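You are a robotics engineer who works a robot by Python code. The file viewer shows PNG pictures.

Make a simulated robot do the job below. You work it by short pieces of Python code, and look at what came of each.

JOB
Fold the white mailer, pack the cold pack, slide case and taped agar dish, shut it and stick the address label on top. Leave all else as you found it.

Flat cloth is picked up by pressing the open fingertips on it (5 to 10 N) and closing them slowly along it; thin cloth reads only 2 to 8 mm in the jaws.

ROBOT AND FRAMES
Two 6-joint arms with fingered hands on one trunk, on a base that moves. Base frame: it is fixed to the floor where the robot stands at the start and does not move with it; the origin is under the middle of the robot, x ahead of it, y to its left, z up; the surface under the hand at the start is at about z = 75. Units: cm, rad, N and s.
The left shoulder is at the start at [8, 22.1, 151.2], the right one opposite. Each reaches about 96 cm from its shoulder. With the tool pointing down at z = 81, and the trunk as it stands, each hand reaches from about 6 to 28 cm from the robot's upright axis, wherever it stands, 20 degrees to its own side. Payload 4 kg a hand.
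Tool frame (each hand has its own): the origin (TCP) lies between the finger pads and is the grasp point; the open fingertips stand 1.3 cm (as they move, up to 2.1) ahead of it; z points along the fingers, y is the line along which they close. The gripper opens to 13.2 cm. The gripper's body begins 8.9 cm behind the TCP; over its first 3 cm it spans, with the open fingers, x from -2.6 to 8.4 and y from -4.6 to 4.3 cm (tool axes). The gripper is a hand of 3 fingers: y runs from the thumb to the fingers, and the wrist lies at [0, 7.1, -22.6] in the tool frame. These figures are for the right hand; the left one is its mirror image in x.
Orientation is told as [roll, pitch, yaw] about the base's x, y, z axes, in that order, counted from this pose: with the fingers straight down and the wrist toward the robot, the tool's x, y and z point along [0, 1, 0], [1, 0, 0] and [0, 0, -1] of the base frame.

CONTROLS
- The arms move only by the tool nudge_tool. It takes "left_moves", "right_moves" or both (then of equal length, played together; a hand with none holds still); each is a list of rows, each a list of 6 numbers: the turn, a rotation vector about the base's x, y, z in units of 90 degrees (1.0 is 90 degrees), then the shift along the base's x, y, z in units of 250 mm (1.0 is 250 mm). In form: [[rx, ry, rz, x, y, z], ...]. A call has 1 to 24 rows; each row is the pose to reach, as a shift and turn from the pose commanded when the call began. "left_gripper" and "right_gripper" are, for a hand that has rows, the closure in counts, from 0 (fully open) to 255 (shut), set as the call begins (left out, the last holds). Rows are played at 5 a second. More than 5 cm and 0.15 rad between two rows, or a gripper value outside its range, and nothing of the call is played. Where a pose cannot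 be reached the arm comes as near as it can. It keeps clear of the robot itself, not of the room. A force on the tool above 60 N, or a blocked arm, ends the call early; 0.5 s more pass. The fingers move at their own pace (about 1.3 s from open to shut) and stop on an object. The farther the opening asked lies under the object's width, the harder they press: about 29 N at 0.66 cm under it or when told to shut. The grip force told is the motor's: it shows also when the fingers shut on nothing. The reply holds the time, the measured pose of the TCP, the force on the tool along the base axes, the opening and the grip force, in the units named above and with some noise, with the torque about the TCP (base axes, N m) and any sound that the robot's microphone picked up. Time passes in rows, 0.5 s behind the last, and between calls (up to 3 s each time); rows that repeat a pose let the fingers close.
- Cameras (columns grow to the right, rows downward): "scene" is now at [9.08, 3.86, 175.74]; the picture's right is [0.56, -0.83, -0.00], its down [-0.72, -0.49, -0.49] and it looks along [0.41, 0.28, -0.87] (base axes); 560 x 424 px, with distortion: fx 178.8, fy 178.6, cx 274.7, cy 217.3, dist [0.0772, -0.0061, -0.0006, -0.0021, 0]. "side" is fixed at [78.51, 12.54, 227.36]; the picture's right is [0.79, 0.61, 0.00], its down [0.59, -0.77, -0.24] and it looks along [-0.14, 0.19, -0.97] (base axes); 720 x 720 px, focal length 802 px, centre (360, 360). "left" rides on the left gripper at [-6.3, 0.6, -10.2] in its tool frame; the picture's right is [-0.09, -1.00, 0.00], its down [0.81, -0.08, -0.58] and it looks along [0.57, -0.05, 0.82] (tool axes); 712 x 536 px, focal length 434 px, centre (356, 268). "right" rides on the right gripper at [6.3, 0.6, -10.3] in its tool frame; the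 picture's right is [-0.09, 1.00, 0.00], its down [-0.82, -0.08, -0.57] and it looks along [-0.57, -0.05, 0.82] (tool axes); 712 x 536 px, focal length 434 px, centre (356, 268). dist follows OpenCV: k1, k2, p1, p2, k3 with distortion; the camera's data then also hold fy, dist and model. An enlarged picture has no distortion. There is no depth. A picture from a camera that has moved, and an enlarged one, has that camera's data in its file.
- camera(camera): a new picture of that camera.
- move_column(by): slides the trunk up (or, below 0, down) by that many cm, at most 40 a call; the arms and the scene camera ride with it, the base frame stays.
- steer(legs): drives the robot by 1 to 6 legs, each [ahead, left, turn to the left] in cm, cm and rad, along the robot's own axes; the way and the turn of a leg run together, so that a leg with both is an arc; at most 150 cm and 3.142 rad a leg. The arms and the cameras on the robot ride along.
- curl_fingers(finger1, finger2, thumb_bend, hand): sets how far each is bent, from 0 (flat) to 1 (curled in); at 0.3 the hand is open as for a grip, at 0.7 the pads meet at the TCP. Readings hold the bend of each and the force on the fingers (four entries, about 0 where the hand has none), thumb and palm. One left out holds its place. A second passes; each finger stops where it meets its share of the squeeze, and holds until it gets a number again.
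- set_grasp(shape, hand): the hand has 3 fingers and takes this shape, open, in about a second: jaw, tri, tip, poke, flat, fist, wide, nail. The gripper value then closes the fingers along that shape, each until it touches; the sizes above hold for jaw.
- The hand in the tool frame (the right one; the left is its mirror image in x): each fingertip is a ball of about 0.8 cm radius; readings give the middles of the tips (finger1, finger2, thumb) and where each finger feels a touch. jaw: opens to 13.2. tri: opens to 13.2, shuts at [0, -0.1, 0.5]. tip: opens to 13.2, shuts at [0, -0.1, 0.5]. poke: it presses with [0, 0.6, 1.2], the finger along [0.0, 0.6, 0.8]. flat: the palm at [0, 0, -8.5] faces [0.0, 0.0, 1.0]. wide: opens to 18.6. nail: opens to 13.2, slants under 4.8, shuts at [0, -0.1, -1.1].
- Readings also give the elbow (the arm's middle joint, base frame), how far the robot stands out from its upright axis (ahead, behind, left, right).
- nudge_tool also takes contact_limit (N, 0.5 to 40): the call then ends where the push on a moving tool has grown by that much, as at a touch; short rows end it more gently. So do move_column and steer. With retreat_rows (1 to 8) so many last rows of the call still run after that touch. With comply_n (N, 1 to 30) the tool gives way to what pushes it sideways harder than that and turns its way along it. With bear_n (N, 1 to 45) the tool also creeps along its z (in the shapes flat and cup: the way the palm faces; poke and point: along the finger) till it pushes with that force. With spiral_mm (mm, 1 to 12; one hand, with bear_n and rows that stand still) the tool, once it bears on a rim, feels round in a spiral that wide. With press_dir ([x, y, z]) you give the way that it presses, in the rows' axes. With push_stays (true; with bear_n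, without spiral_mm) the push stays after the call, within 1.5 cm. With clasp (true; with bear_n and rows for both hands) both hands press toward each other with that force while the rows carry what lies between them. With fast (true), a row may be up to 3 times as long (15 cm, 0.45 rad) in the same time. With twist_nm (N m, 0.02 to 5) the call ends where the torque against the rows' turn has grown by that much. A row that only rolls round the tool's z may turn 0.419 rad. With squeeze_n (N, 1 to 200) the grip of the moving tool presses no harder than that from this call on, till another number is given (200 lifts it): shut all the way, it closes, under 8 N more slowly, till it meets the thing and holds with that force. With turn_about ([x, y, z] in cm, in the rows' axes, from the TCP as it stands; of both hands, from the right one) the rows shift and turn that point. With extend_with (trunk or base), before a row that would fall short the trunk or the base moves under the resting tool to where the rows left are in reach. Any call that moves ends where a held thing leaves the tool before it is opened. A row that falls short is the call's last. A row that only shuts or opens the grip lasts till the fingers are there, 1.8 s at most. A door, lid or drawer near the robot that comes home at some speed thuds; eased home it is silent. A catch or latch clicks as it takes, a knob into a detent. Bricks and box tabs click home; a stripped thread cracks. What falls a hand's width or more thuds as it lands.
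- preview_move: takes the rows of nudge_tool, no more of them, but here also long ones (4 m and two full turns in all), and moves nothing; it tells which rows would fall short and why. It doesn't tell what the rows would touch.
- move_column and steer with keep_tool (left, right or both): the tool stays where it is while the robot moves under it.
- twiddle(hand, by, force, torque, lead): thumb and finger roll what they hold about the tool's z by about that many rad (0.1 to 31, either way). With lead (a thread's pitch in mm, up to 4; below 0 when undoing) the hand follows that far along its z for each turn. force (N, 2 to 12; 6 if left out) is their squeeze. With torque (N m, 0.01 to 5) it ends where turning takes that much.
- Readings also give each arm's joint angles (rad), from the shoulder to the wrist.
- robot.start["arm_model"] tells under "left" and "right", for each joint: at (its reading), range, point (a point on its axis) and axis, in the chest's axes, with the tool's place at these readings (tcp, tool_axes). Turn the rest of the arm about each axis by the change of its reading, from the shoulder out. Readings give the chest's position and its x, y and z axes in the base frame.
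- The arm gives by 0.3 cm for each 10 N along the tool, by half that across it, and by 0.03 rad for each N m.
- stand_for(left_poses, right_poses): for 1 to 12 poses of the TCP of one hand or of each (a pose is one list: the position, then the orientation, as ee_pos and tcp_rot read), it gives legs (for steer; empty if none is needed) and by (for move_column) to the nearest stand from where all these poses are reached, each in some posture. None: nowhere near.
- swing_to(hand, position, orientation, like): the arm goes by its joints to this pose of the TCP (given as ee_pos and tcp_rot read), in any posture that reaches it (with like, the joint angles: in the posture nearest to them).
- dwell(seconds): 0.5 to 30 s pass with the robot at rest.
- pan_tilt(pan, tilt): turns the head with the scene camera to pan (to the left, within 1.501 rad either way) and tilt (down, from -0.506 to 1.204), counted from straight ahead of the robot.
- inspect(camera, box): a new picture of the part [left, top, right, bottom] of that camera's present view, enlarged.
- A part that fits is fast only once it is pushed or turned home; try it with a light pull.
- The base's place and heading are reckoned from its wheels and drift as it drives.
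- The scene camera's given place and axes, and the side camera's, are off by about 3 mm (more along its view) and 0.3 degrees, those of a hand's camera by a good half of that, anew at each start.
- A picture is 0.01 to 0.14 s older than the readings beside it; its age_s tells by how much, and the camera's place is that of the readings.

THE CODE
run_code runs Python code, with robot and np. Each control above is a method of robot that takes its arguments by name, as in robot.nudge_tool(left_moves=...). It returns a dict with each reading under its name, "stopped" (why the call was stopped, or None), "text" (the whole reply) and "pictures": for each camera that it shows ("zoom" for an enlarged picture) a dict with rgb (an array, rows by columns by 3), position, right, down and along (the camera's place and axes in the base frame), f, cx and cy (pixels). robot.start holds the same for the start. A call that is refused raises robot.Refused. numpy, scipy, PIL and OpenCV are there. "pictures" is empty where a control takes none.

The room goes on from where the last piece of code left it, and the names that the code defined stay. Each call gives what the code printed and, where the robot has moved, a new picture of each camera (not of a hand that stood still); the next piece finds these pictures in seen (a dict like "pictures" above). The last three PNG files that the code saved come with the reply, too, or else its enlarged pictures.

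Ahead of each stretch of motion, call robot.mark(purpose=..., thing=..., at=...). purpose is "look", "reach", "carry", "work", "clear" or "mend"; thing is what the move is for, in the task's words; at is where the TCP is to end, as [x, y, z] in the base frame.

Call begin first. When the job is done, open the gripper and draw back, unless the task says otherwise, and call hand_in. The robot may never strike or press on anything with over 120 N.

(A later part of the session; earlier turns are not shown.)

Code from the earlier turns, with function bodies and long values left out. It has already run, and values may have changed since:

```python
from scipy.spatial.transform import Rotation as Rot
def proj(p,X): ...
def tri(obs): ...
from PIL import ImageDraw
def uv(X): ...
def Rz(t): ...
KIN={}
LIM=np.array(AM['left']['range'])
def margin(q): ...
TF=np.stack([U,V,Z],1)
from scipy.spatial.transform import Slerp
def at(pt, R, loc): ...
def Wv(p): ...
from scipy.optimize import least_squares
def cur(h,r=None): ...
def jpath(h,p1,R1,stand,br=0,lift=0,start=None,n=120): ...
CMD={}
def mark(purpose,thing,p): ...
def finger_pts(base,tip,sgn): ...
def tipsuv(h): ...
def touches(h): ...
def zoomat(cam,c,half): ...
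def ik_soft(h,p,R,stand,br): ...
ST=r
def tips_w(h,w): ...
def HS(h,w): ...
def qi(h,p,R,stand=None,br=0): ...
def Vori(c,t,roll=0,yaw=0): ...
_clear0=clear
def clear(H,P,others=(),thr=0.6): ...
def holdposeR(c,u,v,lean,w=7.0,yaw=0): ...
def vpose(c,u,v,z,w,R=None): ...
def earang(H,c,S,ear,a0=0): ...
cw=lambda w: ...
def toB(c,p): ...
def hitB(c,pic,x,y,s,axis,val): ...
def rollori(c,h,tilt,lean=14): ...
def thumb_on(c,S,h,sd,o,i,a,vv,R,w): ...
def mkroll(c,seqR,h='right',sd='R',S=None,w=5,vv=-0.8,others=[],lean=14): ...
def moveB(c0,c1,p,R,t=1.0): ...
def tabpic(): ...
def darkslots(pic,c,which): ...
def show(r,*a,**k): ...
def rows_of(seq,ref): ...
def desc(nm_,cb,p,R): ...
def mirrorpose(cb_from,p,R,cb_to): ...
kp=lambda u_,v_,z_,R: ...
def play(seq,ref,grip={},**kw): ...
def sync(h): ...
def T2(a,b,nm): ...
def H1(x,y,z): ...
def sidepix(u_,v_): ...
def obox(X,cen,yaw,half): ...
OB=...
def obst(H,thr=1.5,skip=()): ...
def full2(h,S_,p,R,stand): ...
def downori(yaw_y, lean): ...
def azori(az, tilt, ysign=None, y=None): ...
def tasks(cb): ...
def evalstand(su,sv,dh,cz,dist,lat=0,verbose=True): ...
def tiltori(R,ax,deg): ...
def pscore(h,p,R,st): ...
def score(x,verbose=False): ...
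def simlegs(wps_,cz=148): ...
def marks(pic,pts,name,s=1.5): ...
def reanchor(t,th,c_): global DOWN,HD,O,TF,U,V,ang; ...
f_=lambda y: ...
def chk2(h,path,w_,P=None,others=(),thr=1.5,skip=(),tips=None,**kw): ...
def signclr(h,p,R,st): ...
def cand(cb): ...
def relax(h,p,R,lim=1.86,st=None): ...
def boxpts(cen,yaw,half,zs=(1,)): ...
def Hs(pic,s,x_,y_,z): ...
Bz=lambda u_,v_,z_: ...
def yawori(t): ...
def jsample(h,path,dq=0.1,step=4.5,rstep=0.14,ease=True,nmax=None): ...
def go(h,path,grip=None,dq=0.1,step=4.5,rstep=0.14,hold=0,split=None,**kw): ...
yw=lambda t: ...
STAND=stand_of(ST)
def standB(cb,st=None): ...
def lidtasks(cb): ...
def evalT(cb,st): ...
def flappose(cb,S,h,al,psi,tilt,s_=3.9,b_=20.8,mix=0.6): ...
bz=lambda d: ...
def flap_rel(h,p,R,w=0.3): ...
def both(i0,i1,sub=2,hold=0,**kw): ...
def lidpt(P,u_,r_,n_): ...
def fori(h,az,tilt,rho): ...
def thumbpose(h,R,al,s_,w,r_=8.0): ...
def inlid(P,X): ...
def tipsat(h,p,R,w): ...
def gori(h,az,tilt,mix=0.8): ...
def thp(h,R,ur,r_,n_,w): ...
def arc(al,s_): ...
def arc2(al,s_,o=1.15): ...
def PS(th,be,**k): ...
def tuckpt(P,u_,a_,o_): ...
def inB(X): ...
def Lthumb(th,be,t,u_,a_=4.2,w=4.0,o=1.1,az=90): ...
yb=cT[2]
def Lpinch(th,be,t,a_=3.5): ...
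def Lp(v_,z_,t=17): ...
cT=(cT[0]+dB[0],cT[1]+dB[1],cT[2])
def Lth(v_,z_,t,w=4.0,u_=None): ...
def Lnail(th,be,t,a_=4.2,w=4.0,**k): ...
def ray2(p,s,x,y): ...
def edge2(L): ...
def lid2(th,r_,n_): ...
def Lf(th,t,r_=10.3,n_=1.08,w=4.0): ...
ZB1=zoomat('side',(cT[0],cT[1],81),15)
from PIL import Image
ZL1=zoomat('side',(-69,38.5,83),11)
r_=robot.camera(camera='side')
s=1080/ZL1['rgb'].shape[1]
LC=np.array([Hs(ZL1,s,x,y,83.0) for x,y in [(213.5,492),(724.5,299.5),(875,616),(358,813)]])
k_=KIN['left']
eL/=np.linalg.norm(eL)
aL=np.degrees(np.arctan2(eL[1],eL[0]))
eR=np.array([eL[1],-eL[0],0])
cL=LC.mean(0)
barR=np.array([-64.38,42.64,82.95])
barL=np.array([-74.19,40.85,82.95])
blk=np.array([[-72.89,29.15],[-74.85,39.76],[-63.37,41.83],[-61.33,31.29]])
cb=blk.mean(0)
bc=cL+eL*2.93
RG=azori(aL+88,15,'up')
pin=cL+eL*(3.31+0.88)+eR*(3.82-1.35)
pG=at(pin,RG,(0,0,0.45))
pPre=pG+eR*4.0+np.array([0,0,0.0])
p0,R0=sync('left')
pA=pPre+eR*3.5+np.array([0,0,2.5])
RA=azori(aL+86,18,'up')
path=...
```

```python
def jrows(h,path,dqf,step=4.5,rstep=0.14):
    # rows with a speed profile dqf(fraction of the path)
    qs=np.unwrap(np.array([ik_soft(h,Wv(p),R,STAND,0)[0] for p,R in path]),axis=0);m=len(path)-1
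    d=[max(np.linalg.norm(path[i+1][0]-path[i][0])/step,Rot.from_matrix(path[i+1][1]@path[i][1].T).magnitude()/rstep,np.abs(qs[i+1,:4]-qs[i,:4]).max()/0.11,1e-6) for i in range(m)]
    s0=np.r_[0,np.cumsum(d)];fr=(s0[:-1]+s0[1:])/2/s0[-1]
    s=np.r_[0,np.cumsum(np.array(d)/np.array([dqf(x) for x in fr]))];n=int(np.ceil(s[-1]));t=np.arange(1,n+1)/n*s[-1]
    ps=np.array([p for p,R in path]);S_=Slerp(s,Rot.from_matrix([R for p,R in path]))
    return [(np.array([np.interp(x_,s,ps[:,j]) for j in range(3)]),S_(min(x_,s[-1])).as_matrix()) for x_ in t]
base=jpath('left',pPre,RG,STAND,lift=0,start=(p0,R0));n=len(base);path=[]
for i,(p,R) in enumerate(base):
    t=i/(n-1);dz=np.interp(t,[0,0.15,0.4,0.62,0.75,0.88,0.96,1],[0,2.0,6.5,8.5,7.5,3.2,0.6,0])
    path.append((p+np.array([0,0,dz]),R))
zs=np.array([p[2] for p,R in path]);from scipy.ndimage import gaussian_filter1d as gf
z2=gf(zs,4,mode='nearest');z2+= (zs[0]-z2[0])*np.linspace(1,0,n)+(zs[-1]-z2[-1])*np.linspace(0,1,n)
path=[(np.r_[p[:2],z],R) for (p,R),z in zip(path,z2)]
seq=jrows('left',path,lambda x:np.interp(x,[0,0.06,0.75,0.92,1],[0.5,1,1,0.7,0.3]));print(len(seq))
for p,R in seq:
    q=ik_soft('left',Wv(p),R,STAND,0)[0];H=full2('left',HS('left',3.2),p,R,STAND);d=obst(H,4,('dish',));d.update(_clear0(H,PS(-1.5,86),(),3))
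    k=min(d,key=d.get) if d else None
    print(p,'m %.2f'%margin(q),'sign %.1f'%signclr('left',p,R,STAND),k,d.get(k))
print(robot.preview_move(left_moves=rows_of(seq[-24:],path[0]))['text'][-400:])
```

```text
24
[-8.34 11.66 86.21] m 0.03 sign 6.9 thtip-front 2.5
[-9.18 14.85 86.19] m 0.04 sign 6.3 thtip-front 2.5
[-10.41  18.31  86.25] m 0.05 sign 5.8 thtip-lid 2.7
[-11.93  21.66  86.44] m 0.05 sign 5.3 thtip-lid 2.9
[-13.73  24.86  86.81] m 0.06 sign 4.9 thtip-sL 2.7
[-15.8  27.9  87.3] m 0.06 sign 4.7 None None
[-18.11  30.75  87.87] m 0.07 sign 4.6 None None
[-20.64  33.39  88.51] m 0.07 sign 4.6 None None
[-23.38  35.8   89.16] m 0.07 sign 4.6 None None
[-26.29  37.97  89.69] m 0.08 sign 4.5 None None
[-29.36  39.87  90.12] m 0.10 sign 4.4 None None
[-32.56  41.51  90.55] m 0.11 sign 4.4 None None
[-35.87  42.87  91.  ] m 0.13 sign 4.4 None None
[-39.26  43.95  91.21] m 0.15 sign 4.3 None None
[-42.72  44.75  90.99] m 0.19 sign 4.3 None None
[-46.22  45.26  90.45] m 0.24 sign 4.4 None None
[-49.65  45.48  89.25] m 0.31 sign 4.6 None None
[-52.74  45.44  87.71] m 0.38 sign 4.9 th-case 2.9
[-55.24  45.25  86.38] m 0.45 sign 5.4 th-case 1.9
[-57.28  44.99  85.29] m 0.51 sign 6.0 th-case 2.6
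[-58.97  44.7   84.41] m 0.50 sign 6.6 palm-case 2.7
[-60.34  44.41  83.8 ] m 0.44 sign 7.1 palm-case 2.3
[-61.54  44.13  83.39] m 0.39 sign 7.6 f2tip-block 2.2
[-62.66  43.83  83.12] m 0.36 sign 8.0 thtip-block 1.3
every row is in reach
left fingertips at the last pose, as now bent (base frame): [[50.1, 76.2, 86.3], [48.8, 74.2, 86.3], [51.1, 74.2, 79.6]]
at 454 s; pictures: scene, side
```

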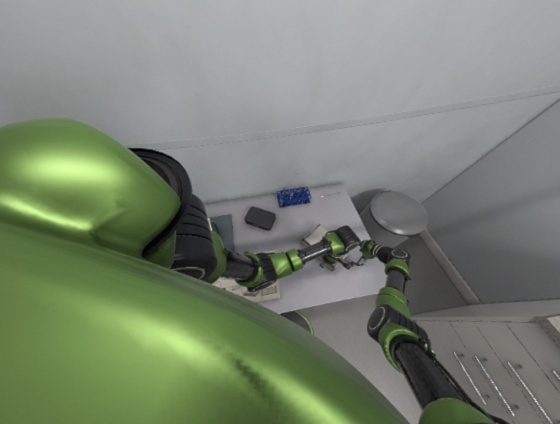

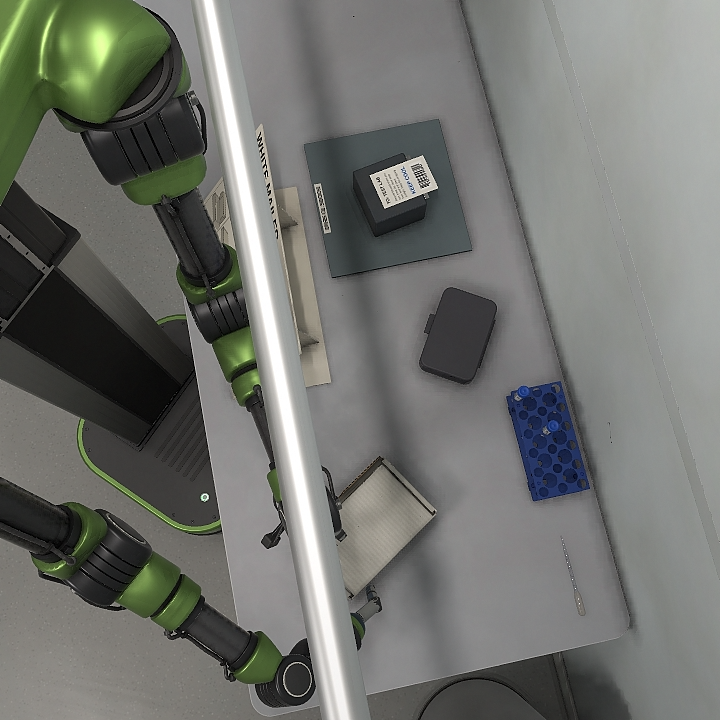

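```python
add=np.interp(np.arange(24),[0,2,6,12,17,19,21,23],[0.4,1.0,1.2,1.0,1.6,1.6,0.7,0]);addv=np.interp(np.arange(24),[0,16,23],[0,0,0.4])
seq2=[relax('left',p+np.array([0,0,a])+eL*b,R,lim=np.interp(i,[0,4],[1.97,1.90])) for i,((p,R),a,b) in enumerate(zip(seq,add,addv))]
prev=path[0];worst=[]
for p,R in seq2:
    q=ik_soft('left',Wv(p),R,STAND,0)[0];H=full2('left',HS('left',3.2),p,R,STAND);d=obst(H,4,('dish',));d.update(_clear0(H,PS(-1.5,86),(),3))
    worst.append((round(margin(q),2),round(signclr('left',p,R,STAND),1),min(d.values()) if d else 9,round(np.linalg.norm(p-prev[0]),1),round(Rot.from_matrix(R@prev[1].T).magnitude(),3)));prev=(p,R)
Wr=np.array(worst);print(Wr.min(0),Wr.max(0))
assert Wr[:,4].max()<0.15 and Wr[:,3].max()<5 and Wr[:,2].min()>1.2 and Wr[:,1].min()>3
mark('reach','address label',seq2[-1][0])
r=play({'left':seq2},{'left':path[0]},{'left':cw(3.2)},squeeze_n=200)
print(tipsuv('left'))
ZL2=zoomat('side',(-66,42,83),7);Image.fromarray(ZL2['rgb']).resize((1080,1080),Image.LANCZOS).save('zl2.png')
ZB2=zoomat('side',(cT[0],cT[1],81),15);Image.fromarray(ZB2['rgb']).resize((1080,1080),Image.LANCZOS).save('zb2.png')
```

```text
[0.04 4.2  1.7  1.3  0.04] [0.52 8.6  9.   3.7  0.14]
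t 460.1 stopped: None | base [23.91, 12.22, 0.075] chest [24.19, 12.66, 147.52]
  left uvz [-62.69  44.17  83.08] z [-0.95 -0.13 -0.26] y [-0.26 -0.04  0.96] F [-1.44  0.62  0.5 ] w 3.24 g 0.1 ff [0.0, 0.1, 0.0, 0.1, 0.0, 0.2]
  right uvz [ 5.16 11.07 78.89] z [-0.42  0.17 -0.89] y [-0.02 -0.98 -0.17] F [0.16 0.27 0.8 ] w 7.52 g 0.1 ff [0.1, 0.0, 0.0, 0.0, 0.1, 0.1]
  >> left joints allow a turn about the tool's z of: [0.349, -0.873]
[[-64.03  45.2   85.38]
 [-63.57  42.81  85.27]
 [-62.46  44.22  80.57]]
at 460 s; pictures: scene, left, side, zl2.png, zb2.png
```

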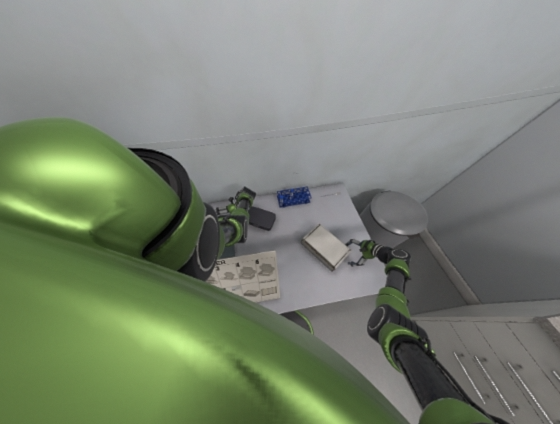

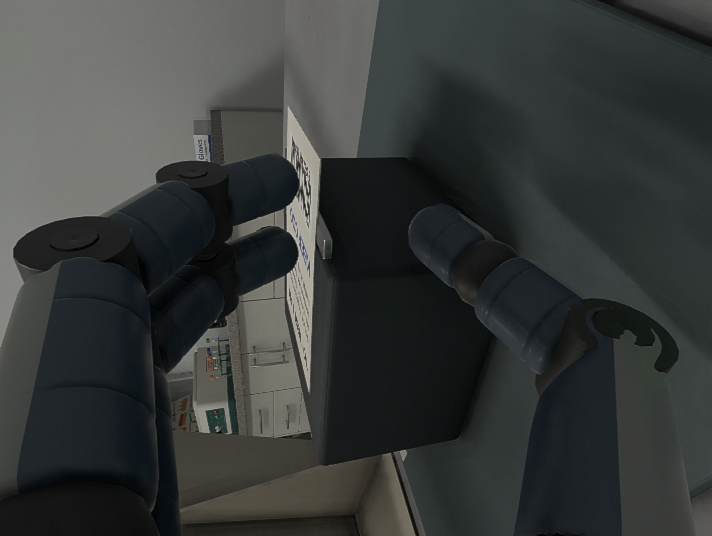

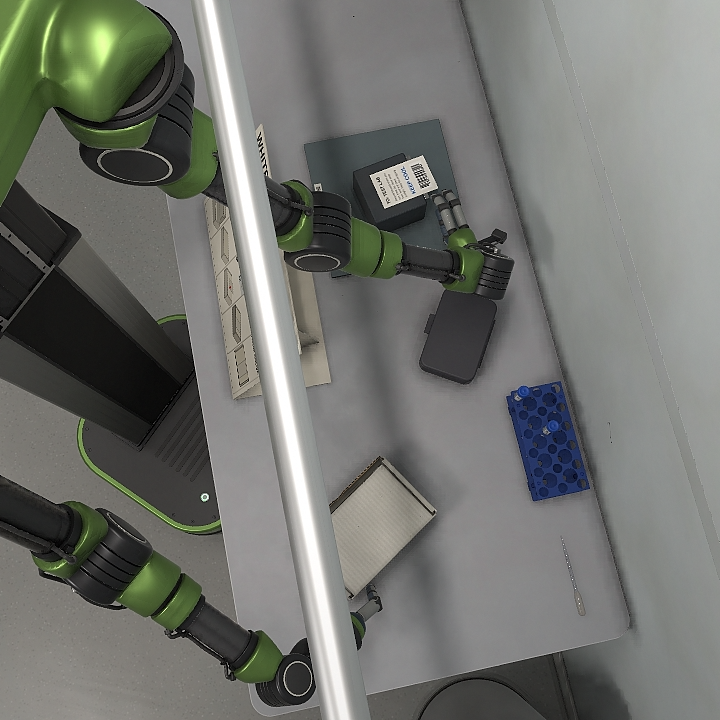

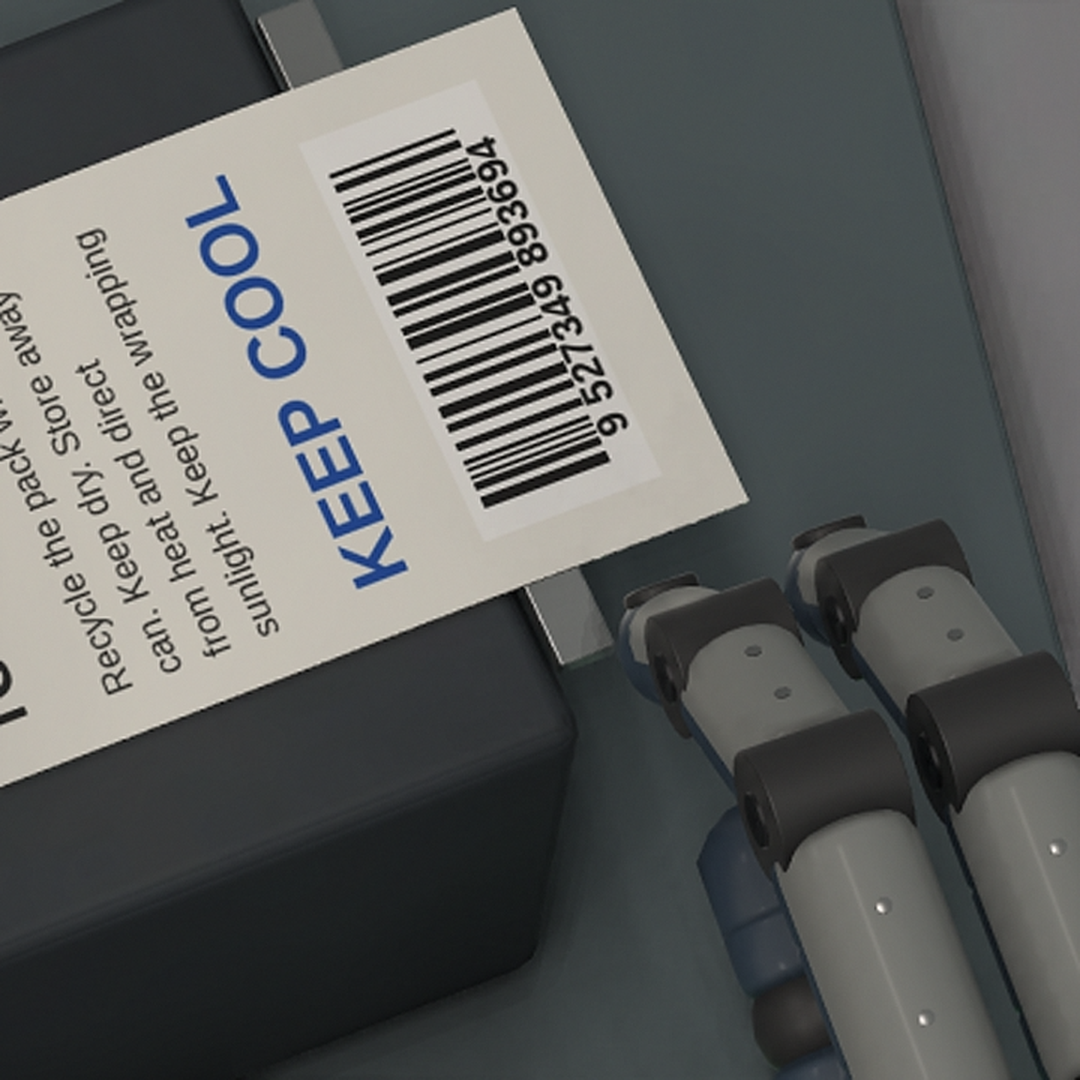

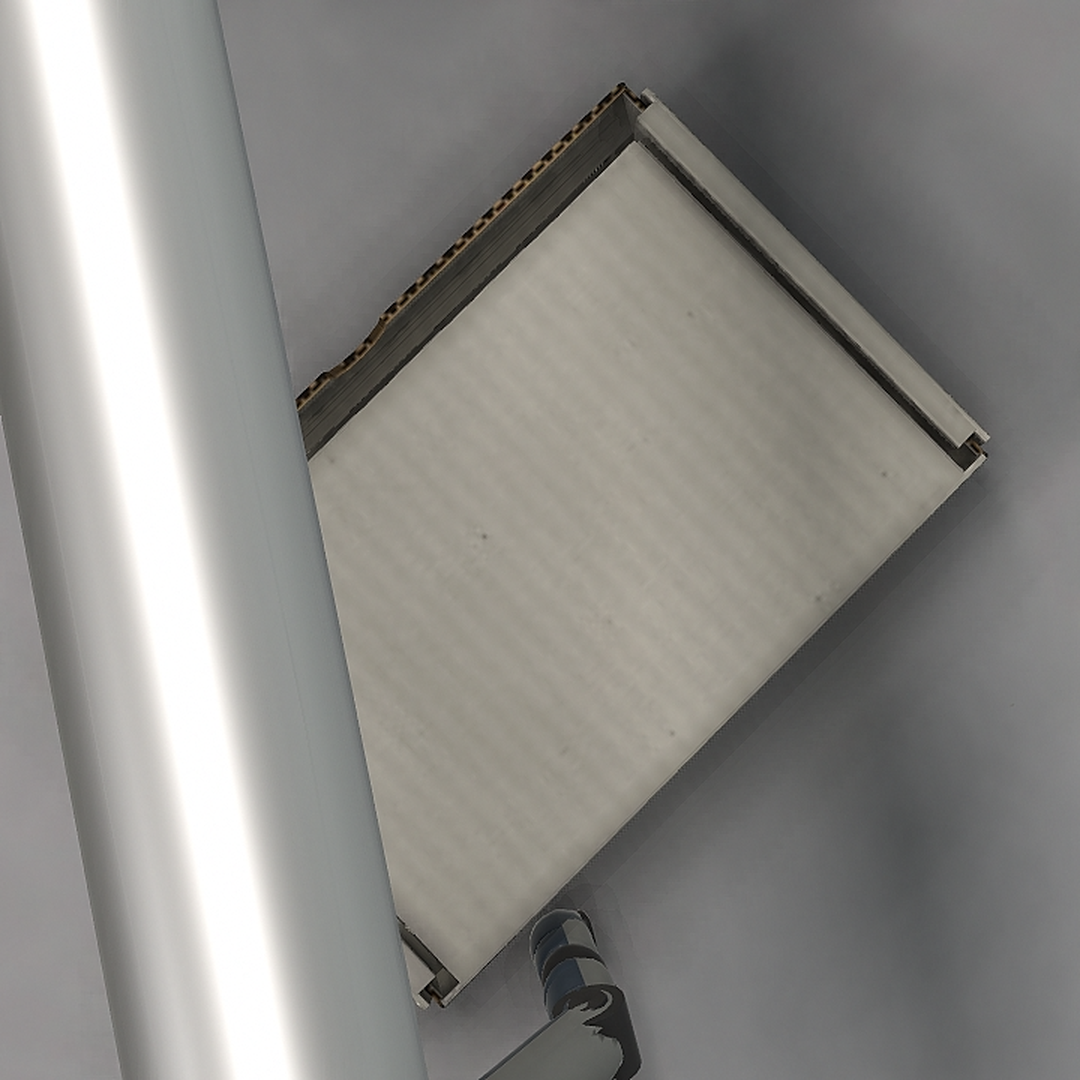

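```python
def marks(pic,pts,s,name,rad=None):
    I=Image.fromarray(np.asarray(pic['rgb']).astype(np.uint8));I=I.resize((int(I.width*s),int(I.height*s)),Image.LANCZOS);d=ImageDraw.Draw(I)
    for j,X in enumerate(pts):
        Xw=Wv(X);q=(proj(pic,Xw)[0]+.5)*s;rr=(rad[j] if rad is not None else 0)*pic['f']*s/((Xw-pic['position'])@pic['along'])
        d.line([q[0]-5,q[1],q[0]+5,q[1]],fill=(255,0,0));d.line([q[0],q[1]-5,q[0],q[1]+5],fill=(255,0,0))
        if rr: d.ellipse([q[0]-rr,q[1]-rr,q[0]+rr,q[1]+rr],outline=(0,255,0))
    I.save(name)
T_=tipsuv('left')
pts=list(T_)+list(LC)+[barR,barR-eL*0.78,barR-[0,0,.3]];rad=[.8]*3+[0]*7
marks(ZL2,pts,1.5,'a.png',rad)
ZLL=robot.inspect(camera='left',box=[150,85,520,400])['pictures']['zoom'];print(ZLL['rgb'].shape)
zz=dict(ZLL);zz['rgb']=(255*(ZLL['rgb']/255.)**0.65).astype(np.uint8)
marks(zz,pts,1.8,'b.png',rad)
```

```text
(536, 712, 3)
at 460 s; pictures: a.png, b.png
```

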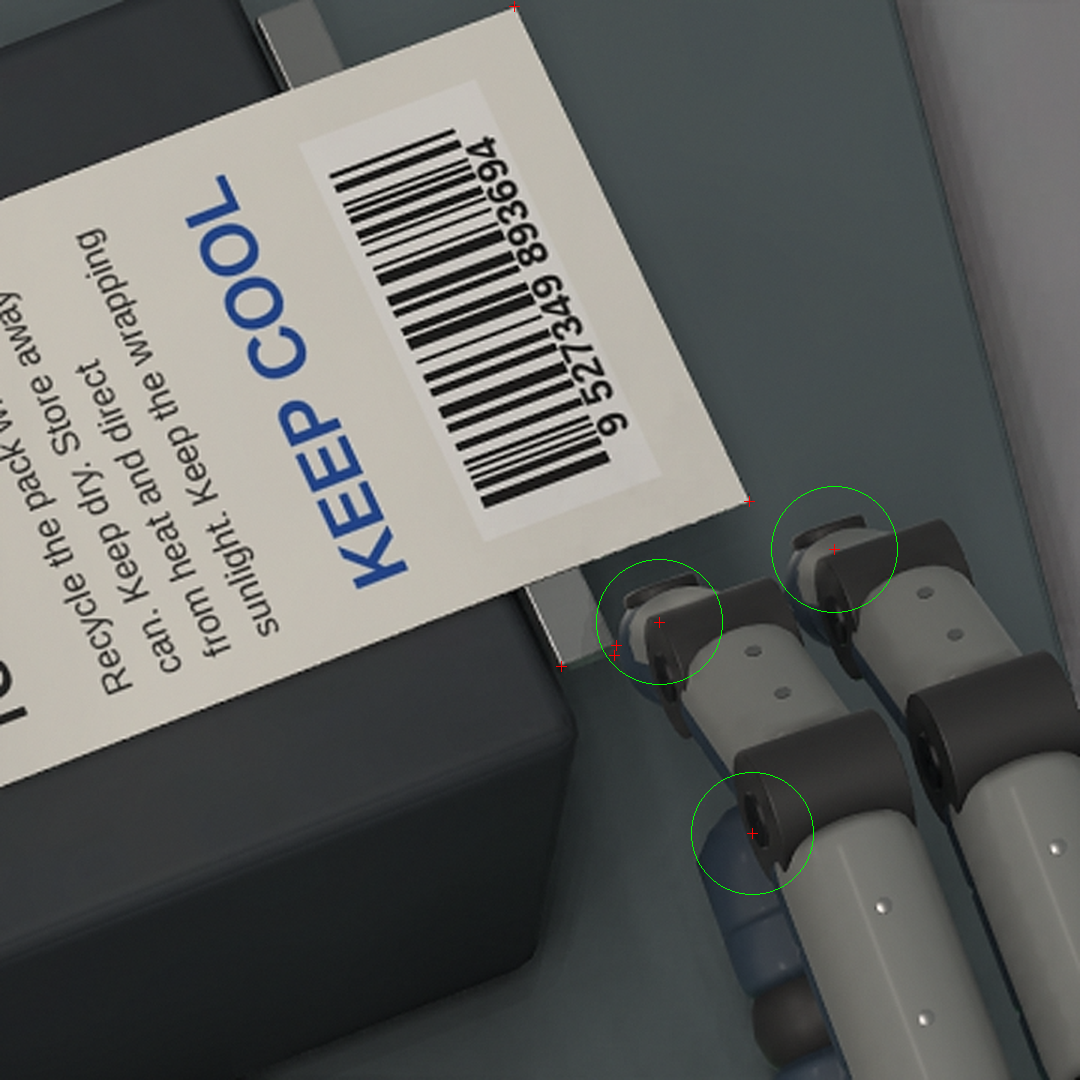

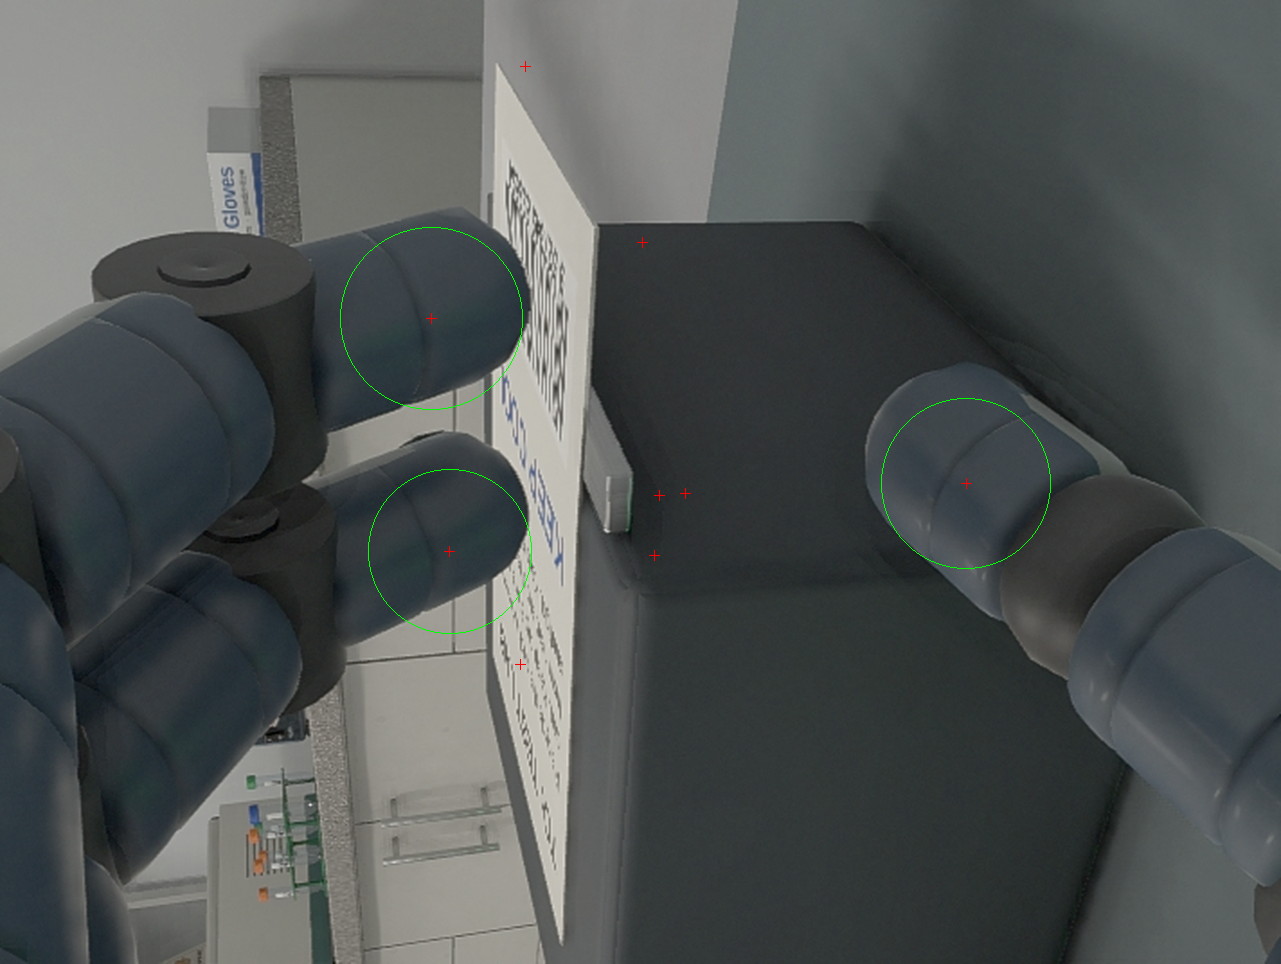

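```python
s=1.8
obsL={'FL':(497,64),'FR':(597,227),'NR':(562,944)}
obsS={'NL':(213.5,492),'FL':(724.5,299.5),'FR':(875,616),'NR':(358,813)}
for k in obsL:
    X,e=tri([(ZLL,obsL[k][0]/s-.5,obsL[k][1]/s-.5),(ZL1,obsS[k][0]/1.5-.5,obsS[k][1]/1.5-.5)]);print(k,uv(X),e)
for nm,a,b in (('bar far top',(606,477),(790,708)),('bar near top',(605,530),(755,721))):
    X,e=tri([(ZLL,a[0]/s-.5,a[1]/s-.5),(ZL1,b[0]/1.5-.5,b[1]/1.5-.5)]);print(nm,uv(X),e)
def lab(x,Ln=11.35,Wd=7.61):
    a=np.radians(x[3]);e=np.array([np.cos(a),np.sin(a),0]);r_=np.array([e[1],-e[0],0]);c=np.array(x[:3])
    return {'NL':c-e*Ln/2-r_*Wd/2,'FL':c+e*Ln/2-r_*Wd/2,'FR':c+e*Ln/2+r_*Wd/2,'NR':c-e*Ln/2+r_*Wd/2}
def res(x):
    C=lab(x);return np.r_[np.concatenate([(proj(ZLL,Wv(C[k]))[0]+.5)*s-np.array(v) for k,v in obsL.items()])]
o=least_squares(res,np.r_[cL,aL]);print(o.x,o.fun,lab(o.x))
def res2(x): return res(np.r_[x,aL])
o2=least_squares(res2,cL);print(o2.x,o2.fun,lab(np.r_[o2.x,aL]))
print('side cam',uv(ZL2['position']),TF.T@ZL2['right'],TF.T@ZL2['down']);print('L cam',uv(ZLL['position']))
print(ST['left_fingertips'])
```

```text
FL [-73.32  43.4   83.42] [0.09, 0.09]
FR [-65.89  44.83  83.43] [0.17, 0.17]
NR [-64.09  33.67  83.38] [0.31, 0.31]
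bar far top [-64.35  42.71  83.44] [0.22, 0.22]
bar near top [-64.27  41.97  83.39] [0.25, 0.25]
[-69.34  38.29  83.36 100.65] [-1.68 -1.17 -2.81  1.03  5.67 -0.29] {'NL': array([-72.03,  32.01,  83.36]), 'FL': array([-74.13,  43.16,  83.36]), 'FR': array([-66.65,  44.57,  83.36]), 'NR': array([-64.55,  33.41,  83.36])}
[-69.32  38.32  83.37] [-1.61 -3.87 -2.31  3.4   4.92 -0.96] {'NL': array([-72.05,  32.06,  83.37]), 'FL': array([-74.07,  43.23,  83.37]), 'FR': array([-66.58,  44.58,  83.37]), 'NR': array([-64.57,  33.41,  83.37])}
side cam [ -1.24  15.29 227.36] [0.21 0.98 0.  ] [ 0.95 -0.2  -0.24]
L cam [-53.93  51.84  86.37]
[[-1.2, 2.53, 0.53], [1.23, 2.39, 0.44], [-0.02, -2.48, 0.43]]
at 460 s; pictures: none, as the robot has not moved
```

```python
p,R=cur('left');Rt=TF.T@R
for z_ in (84.7,85.0,85.3):
    nl=Hs(ZL2,1.5,744.5,558,z_);fr=Hs(ZL2,1.5,748,500,83.38);d=nl-fr
    print('nail z',z_,'mid-plane beyond label end',d@eL,'right of edge',d@eR)
# thumb edge (near side) and knuckle barrels
for z_ in (80.6,81.0): print('thumb near side',(Hs(ZL2,1.5,697,862,z_)-fr)@eL)
kn=p+Rt@finger_pts([0],[0,2.46,0.48],1)[4][0];print('knuckle',kn,(kn-p)@eL)
for dz in (0.7,1.0): print('knuckle mid',(Hs(ZL2,1.5,(833+1010)/2,(755+693)/2,kn[2]+dz)-fr)@eL)
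FRL=lab(np.r_[o2.x,aL])['FR'];nail=p+Rt@np.array([0,2.36,1.43]);print('L cam: nail',nail,(nail-FRL)@eL,(nail-FRL)@eR,'knuckle',(kn-FRL)@eL,'thumb',(tipsuv('left')[2]-FRL)@eL)
# bar by L cam alone
for a in ((606,477),(605,530),(633,477)):
    X=Hs(ZLL,1.8,a[0],a[1],83.33);print((X-FRL)@eL,(X-FRL)@eR)
```

```text
nail z 84.7 mid-plane beyond label end -0.7345762167571133 right of edge 1.2570931076469984
nail z 85.0 mid-plane beyond label end -0.8179605390668456 right of edge 1.377157253435658
nail z 85.3 mid-plane beyond label end -0.901344861376585 right of edge 1.4972213992243166
thumb near side -1.8977612072414252
thumb near side -2.0026640138514193
knuckle [-59.62  44.61  89.24] -0.11576813568486505
knuckle mid -1.062426417523305
knuckle mid -1.14827452598577
L cam: nail [-64.68  43.89  84.98] -1.0100659680849802 1.7504624237265753 knuckle -1.205371155707824 thumb -1.0810133258798538
-2.556009328478234 0.9143134688249742
-3.214927923368713 0.9937417979736086
-1.874920521079334 2.118879632481861
at 460 s; pictures: none, as the robot has not moved
```

```python
p0,R0=cur('left')
pG=p0-eR*4.5-eL*0.5;pG[2]=83.45
print(pG,qi('left',pG,RG),signclr('left',pG,RG,STAND))
mark('reach','address label',pG)
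sync('left');pc,Rc=CMD['left']
seq=[(pc+(pG-pc)*t,RG) for t in (0.12,0.36,0.62,0.84,1.0)]
r=play({'left':seq},{'left':(pc,Rc)})
T_=tipsuv('left');print(T_)
ZL3=zoomat('side',(-67,42,83.4),5);marks(ZL3,list(T_),1.5,'a.png',[.8]*3)
ZLL3=robot.inspect(camera='left',box=[200,150,500,376])['pictures']['zoom'];zz=dict(ZLL3);zz['rgb']=(255*(ZLL3['rgb']/255.)**0.65).astype(np.uint8)
C_=lab(np.r_[o2.x,aL]);marks(zz,list(T_)+list(C_.values()),1.8,'b.png',[.8]*3+[0]*4)
```

```text
[-67.03  42.88  83.45] q [ 0.67  0.34  0.8  -0.6  -1.36  2.03] m 0.50 D 69 wd 46 5.751264218551801
t 461.6 stopped: None | base [23.91, 12.22, 0.075] chest [24.16, 12.67, 147.52]
  left uvz [-67.01  43.    83.46] z [-0.96 -0.14 -0.26] y [-0.25 -0.04  0.97] F [-0.69  0.2  -0.2 ] w 3.24 g 0.1 ff [0.0, 0.1, 0.0, 0.1, 0.0, 0.1]
  right uvz [ 5.16 11.08 78.89] z [-0.42  0.17 -0.89] y [-0.02 -0.98 -0.17] F [ 0.22  0.05 -1.  ] w 7.52 g 0.1 ff [0.0, 0.0, 0.0, 0.1, 0.0, 0.0]
  >> left joints allow a turn about the tool's z of: [0.524, -0.873]
[[-68.34  44.01  85.77]
 [-67.85  41.63  85.66]
 [-66.8   43.06  80.95]]
at 462 s; pictures: scene, left, side, a.png, b.png
```

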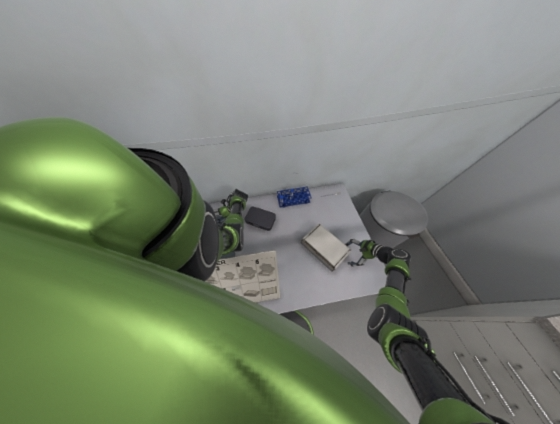

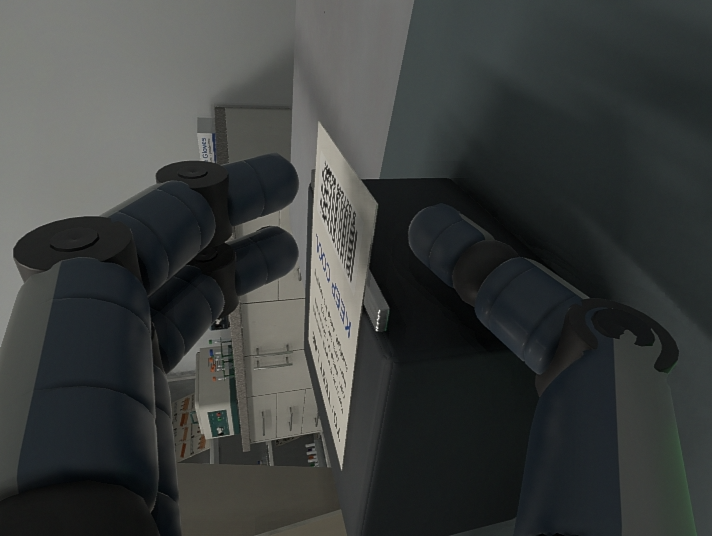

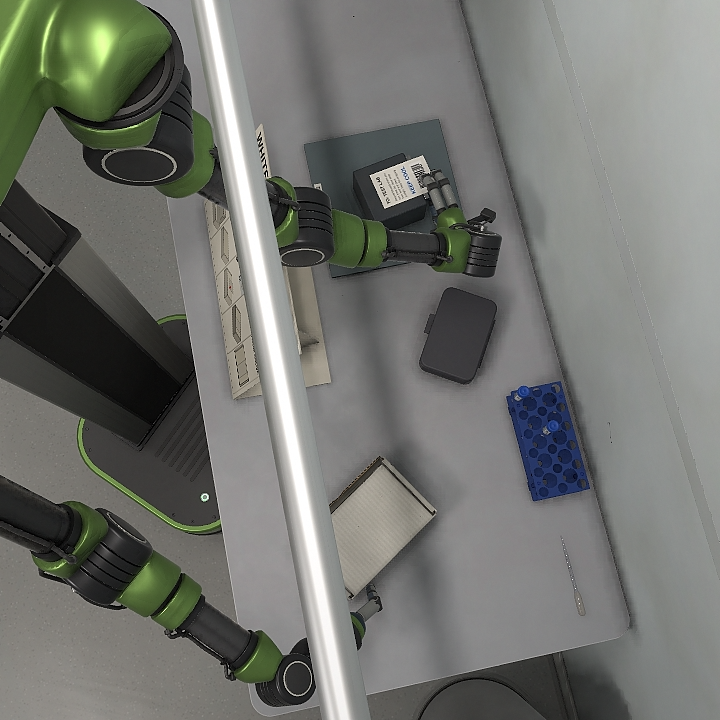

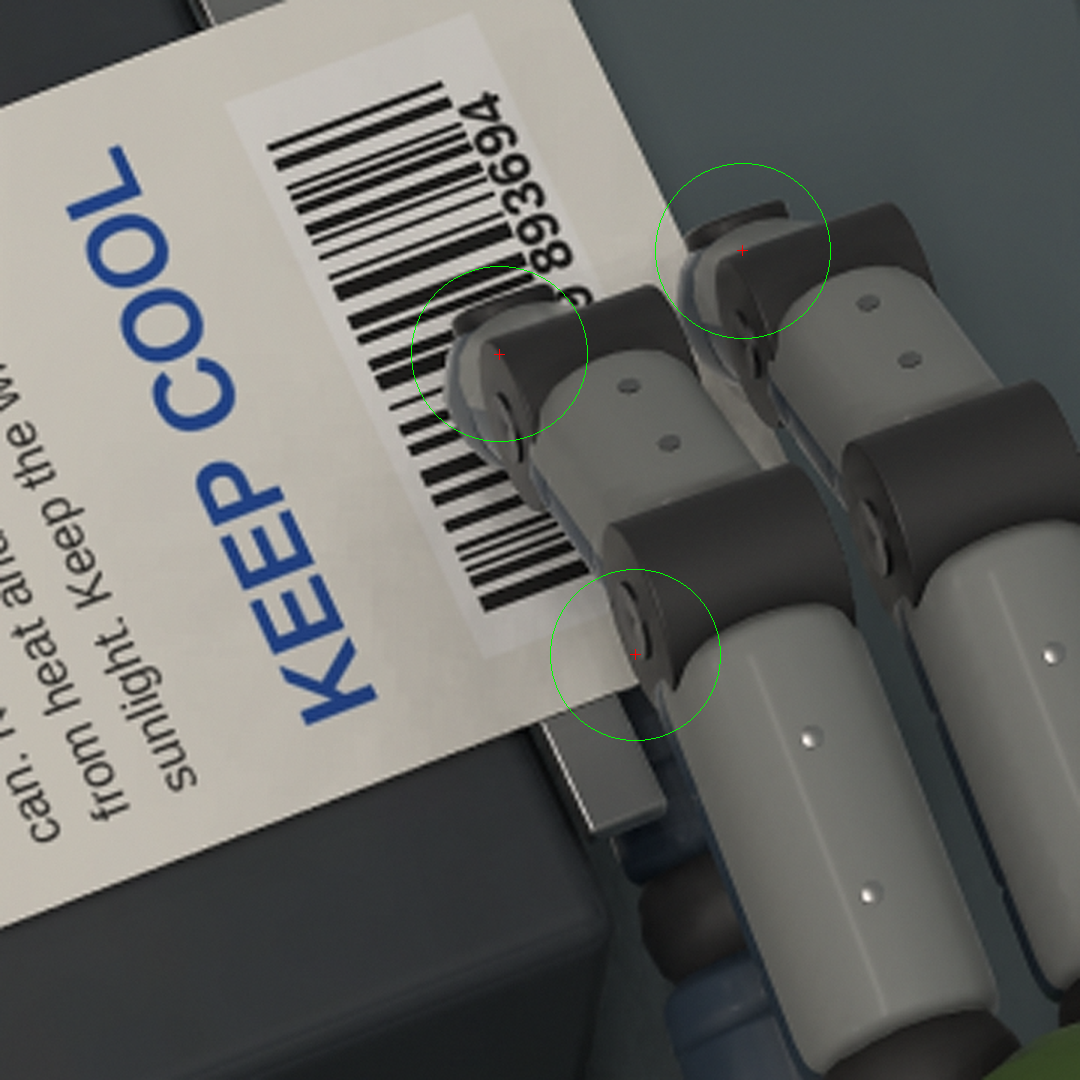

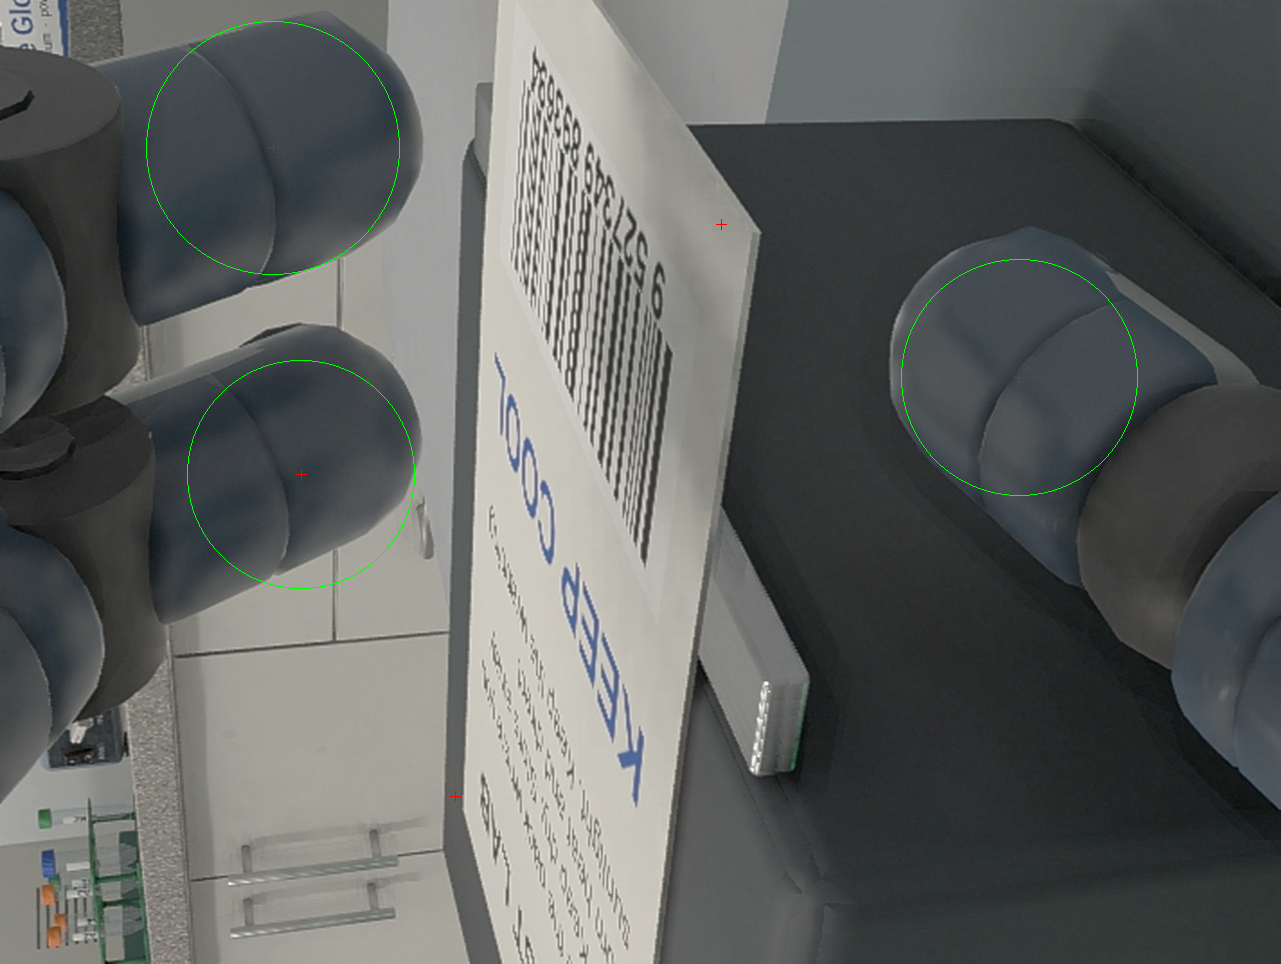

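```python
def camtool(pic,h='left'):
    # the picture's camera, put in the tool frame of the hand that carries it
    m=-1 if h=='left' else 1
    full_=robot.camera(camera=h)['pictures'][h]
    r0=np.array([-0.09,m*1.0,0]);a0=np.array([-m*0.57,-0.05,0.82])
    return full_
PL=robot.camera(camera='left');pl=PL['pictures']['left']
print([k for k in PL if 'left' in k])
p,R=cur('left',PL) if 'left_ee_pos' in PL else cur('left')
print(R.T@(pl['position']-Wv(p)),R.T@pl['right'],R.T@pl['down'],R.T@pl['along'])
Z4=robot.inspect(camera='left',box=[110,110,596,476])['pictures']['zoom']
print(uv(pl['position']),uv(Z4['position']),uv(ZLL3['position']))
zz=dict(Z4);zz['rgb']=(255*(Z4['rgb']/255.)**0.65).astype(np.uint8);marks(zz,list(C_.values()),2,'b.png')
```

```text
[]
[ -6.28   0.51 -10.34] [-0.09 -1.   -0.  ] [ 0.82 -0.07 -0.57] [ 0.57 -0.05  0.82]
[-58.19  50.67  86.61] [-58.19  50.67  86.61] [-58.19  50.67  86.61]
at 462 s; pictures: b.png
```

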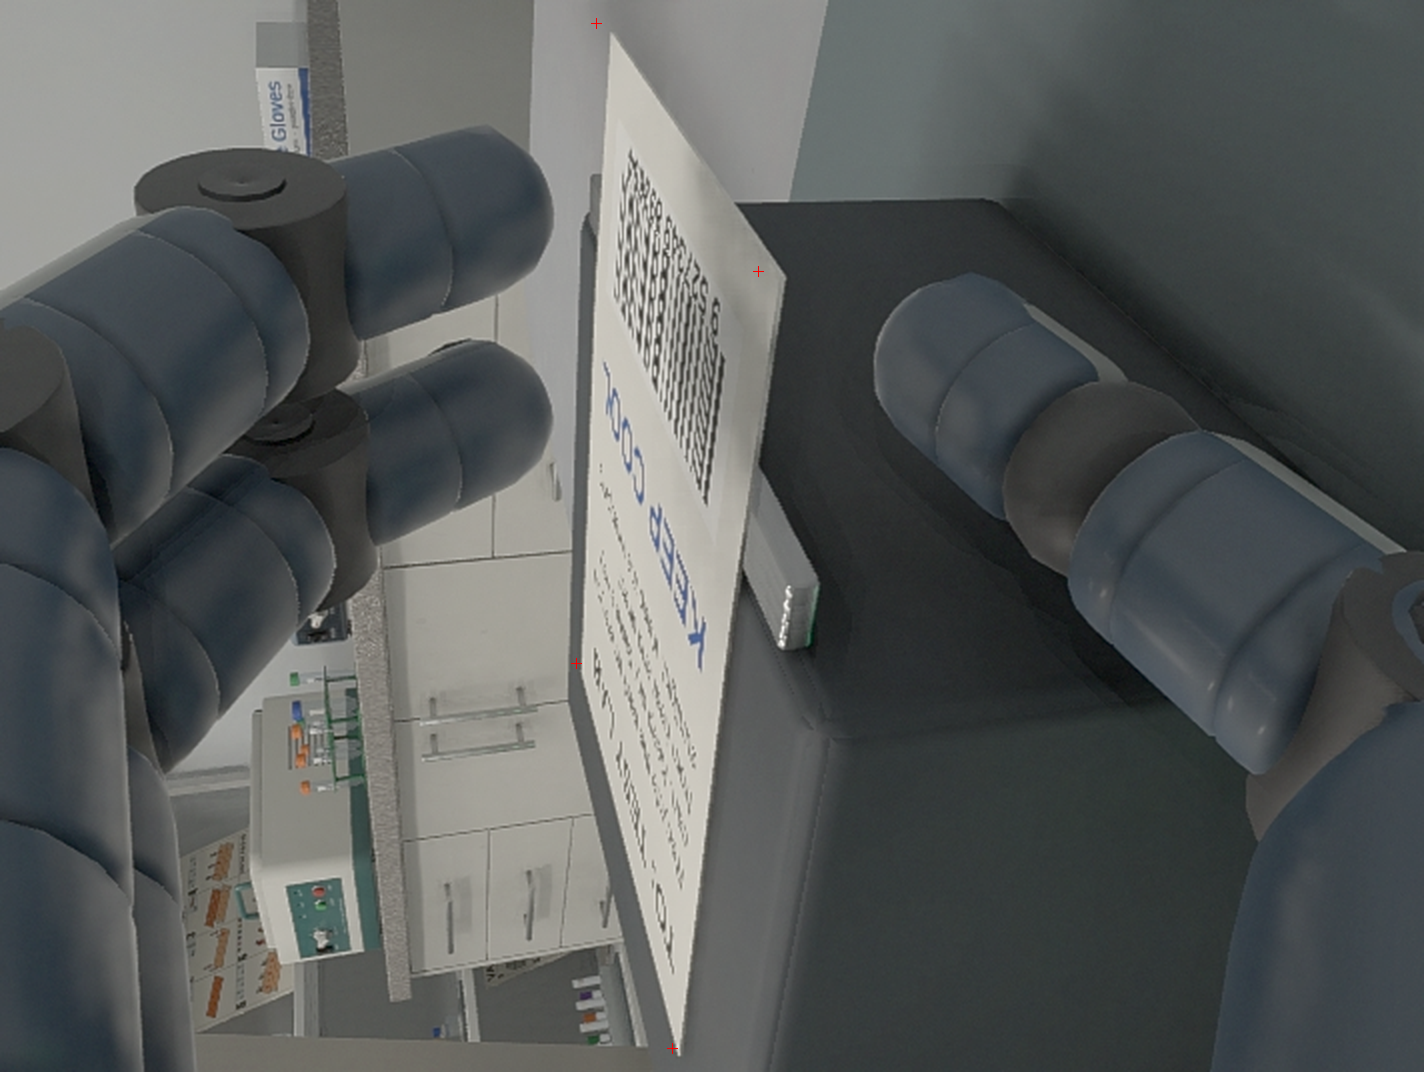

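```python
def lab6(x,Ln=11.35,Wd=7.61):
    Rl=Rot.from_rotvec(x[3:6]).as_matrix();c=np.array(x[:3]) # columns: right, long(far), normal
    return {k:c+Rl@np.array([a*Wd/2,b*Ln/2,0]) for k,(a,b) in {'NL':(-1,-1),'FL':(-1,1),'FR':(1,1),'NR':(1,-1)}.items()}
def pnp(obs,x0):
    def res(x):
        C=lab6(x);return np.concatenate([(proj(p,Wv(C[k]))[0]+.5-np.array([a,b])/s) for p,s,k,a,b in obs])
    o=least_squares(res,x0);print('res',o.fun.round(1));return o.x
ob=[(Z4,2,'FL',611,33),(Z4,2,'FR',784,276),(Z4,2,'NR',678,1056),(Z4,2,'NL',583,680)]
x6=pnp(ob,np.r_[cL,0,0,np.radians(aL-90)]);print(x6[:3],np.degrees(x6[3:]));C4=lab6(x6)
pcam=uv(Z4['position'])-TF.T@R@np.array([-6.3,0.6,-10.2]);print('TCP by camera pose',pcam,p)
for nm,pp in (('cam',pcam),('read',p)):
    pin=pp+TF.T@R@np.array([0,0,0.45]);d=pin-C4['FR'];print(nm,'pinch rel. to FR corner: along',d@eL,'right',d@eR,'up',d[2])
```

```text
res [ 0.5  1.3 -0.4 -0.5  0.8  1.4 -1.  -2.6]
[-69.25  38.22  83.22] [-0.81  0.02 11.01]
TCP by camera pose [-66.85  43.    83.41] [-67.01  43.    83.46]
cam pinch rel. to FR corner: along -1.4323809069416327 right -0.947979962614623 up 0.1596291197269153
read pinch rel. to FR corner: along -1.4033500249673387 right -1.1063978298026005 up 0.20643147505330717
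at 462 s; pictures: none, as the robot has not moved
```

```python
pc,Rc=CMD['left'];pG2=pc-eR*0.3-eL*0.15+np.array([0,0,-0.1])
mark('reach','address label',pG2)
r=play({'left':[(pG2,Rc)]*7},{'left':(pc,Rc)},{'left':255},squeeze_n=6)
print(ST['left_fingertips']);touches('left')
Z5=robot.inspect(camera='left',box=[110,110,596,476])['pictures']['zoom'];zz=dict(Z5);zz['rgb']=(255*(Z5['rgb']/255.)**0.65).astype(np.uint8);marks(zz,list(C4.values()),2,'b.png')
ZL4=zoomat('side',(-68,40,83.4),8);marks(ZL4,list(LC),1.5,'a.png')
```

```text
t 463.5 stopped: None | base [23.91, 12.22, 0.075] chest [24.15, 12.67, 147.53]
  left uvz [-67.26  42.67  83.43] z [-0.96 -0.14 -0.26] y [-0.25 -0.04  0.97] F [-0.83  0.21  2.  ] w 0.0 g 5.9 ff [2.8, 3.2, 0.1, 0.0, 2.0, 0.0]
  right uvz [ 5.15 11.07 78.89] z [-0.42  0.17 -0.89] y [-0.02 -0.98 -0.17] F [ 0.22  0.05 -1.2 ] w 7.52 g 0.1 ff [0.0, 0.0, 0.0, 0.1, 0.1, 0.1]
  >> left joints allow a turn about the tool's z of: [0.524, -0.873]
[[-1.2, 0.79, 0.54], [1.15, 0.82, 0.53], [-0.01, -0.72, 0.42]]
   touch left [-1.09  0.19  0.6 ] rel [ 0.11 -0.6   0.06] 0.61 at [-68.04  43.66  83.46]
   touch left [1.21 0.19 0.65] rel [ 0.06 -0.63  0.12] 0.64 at [-67.75  41.38  83.45]
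   touch left [0.13 0.12 0.32] rel [ 0.14  0.84 -0.1 ] 0.86 at [-67.57  42.5   83.46]
at 464 s; pictures: scene, left, side, b.png, a.png
```

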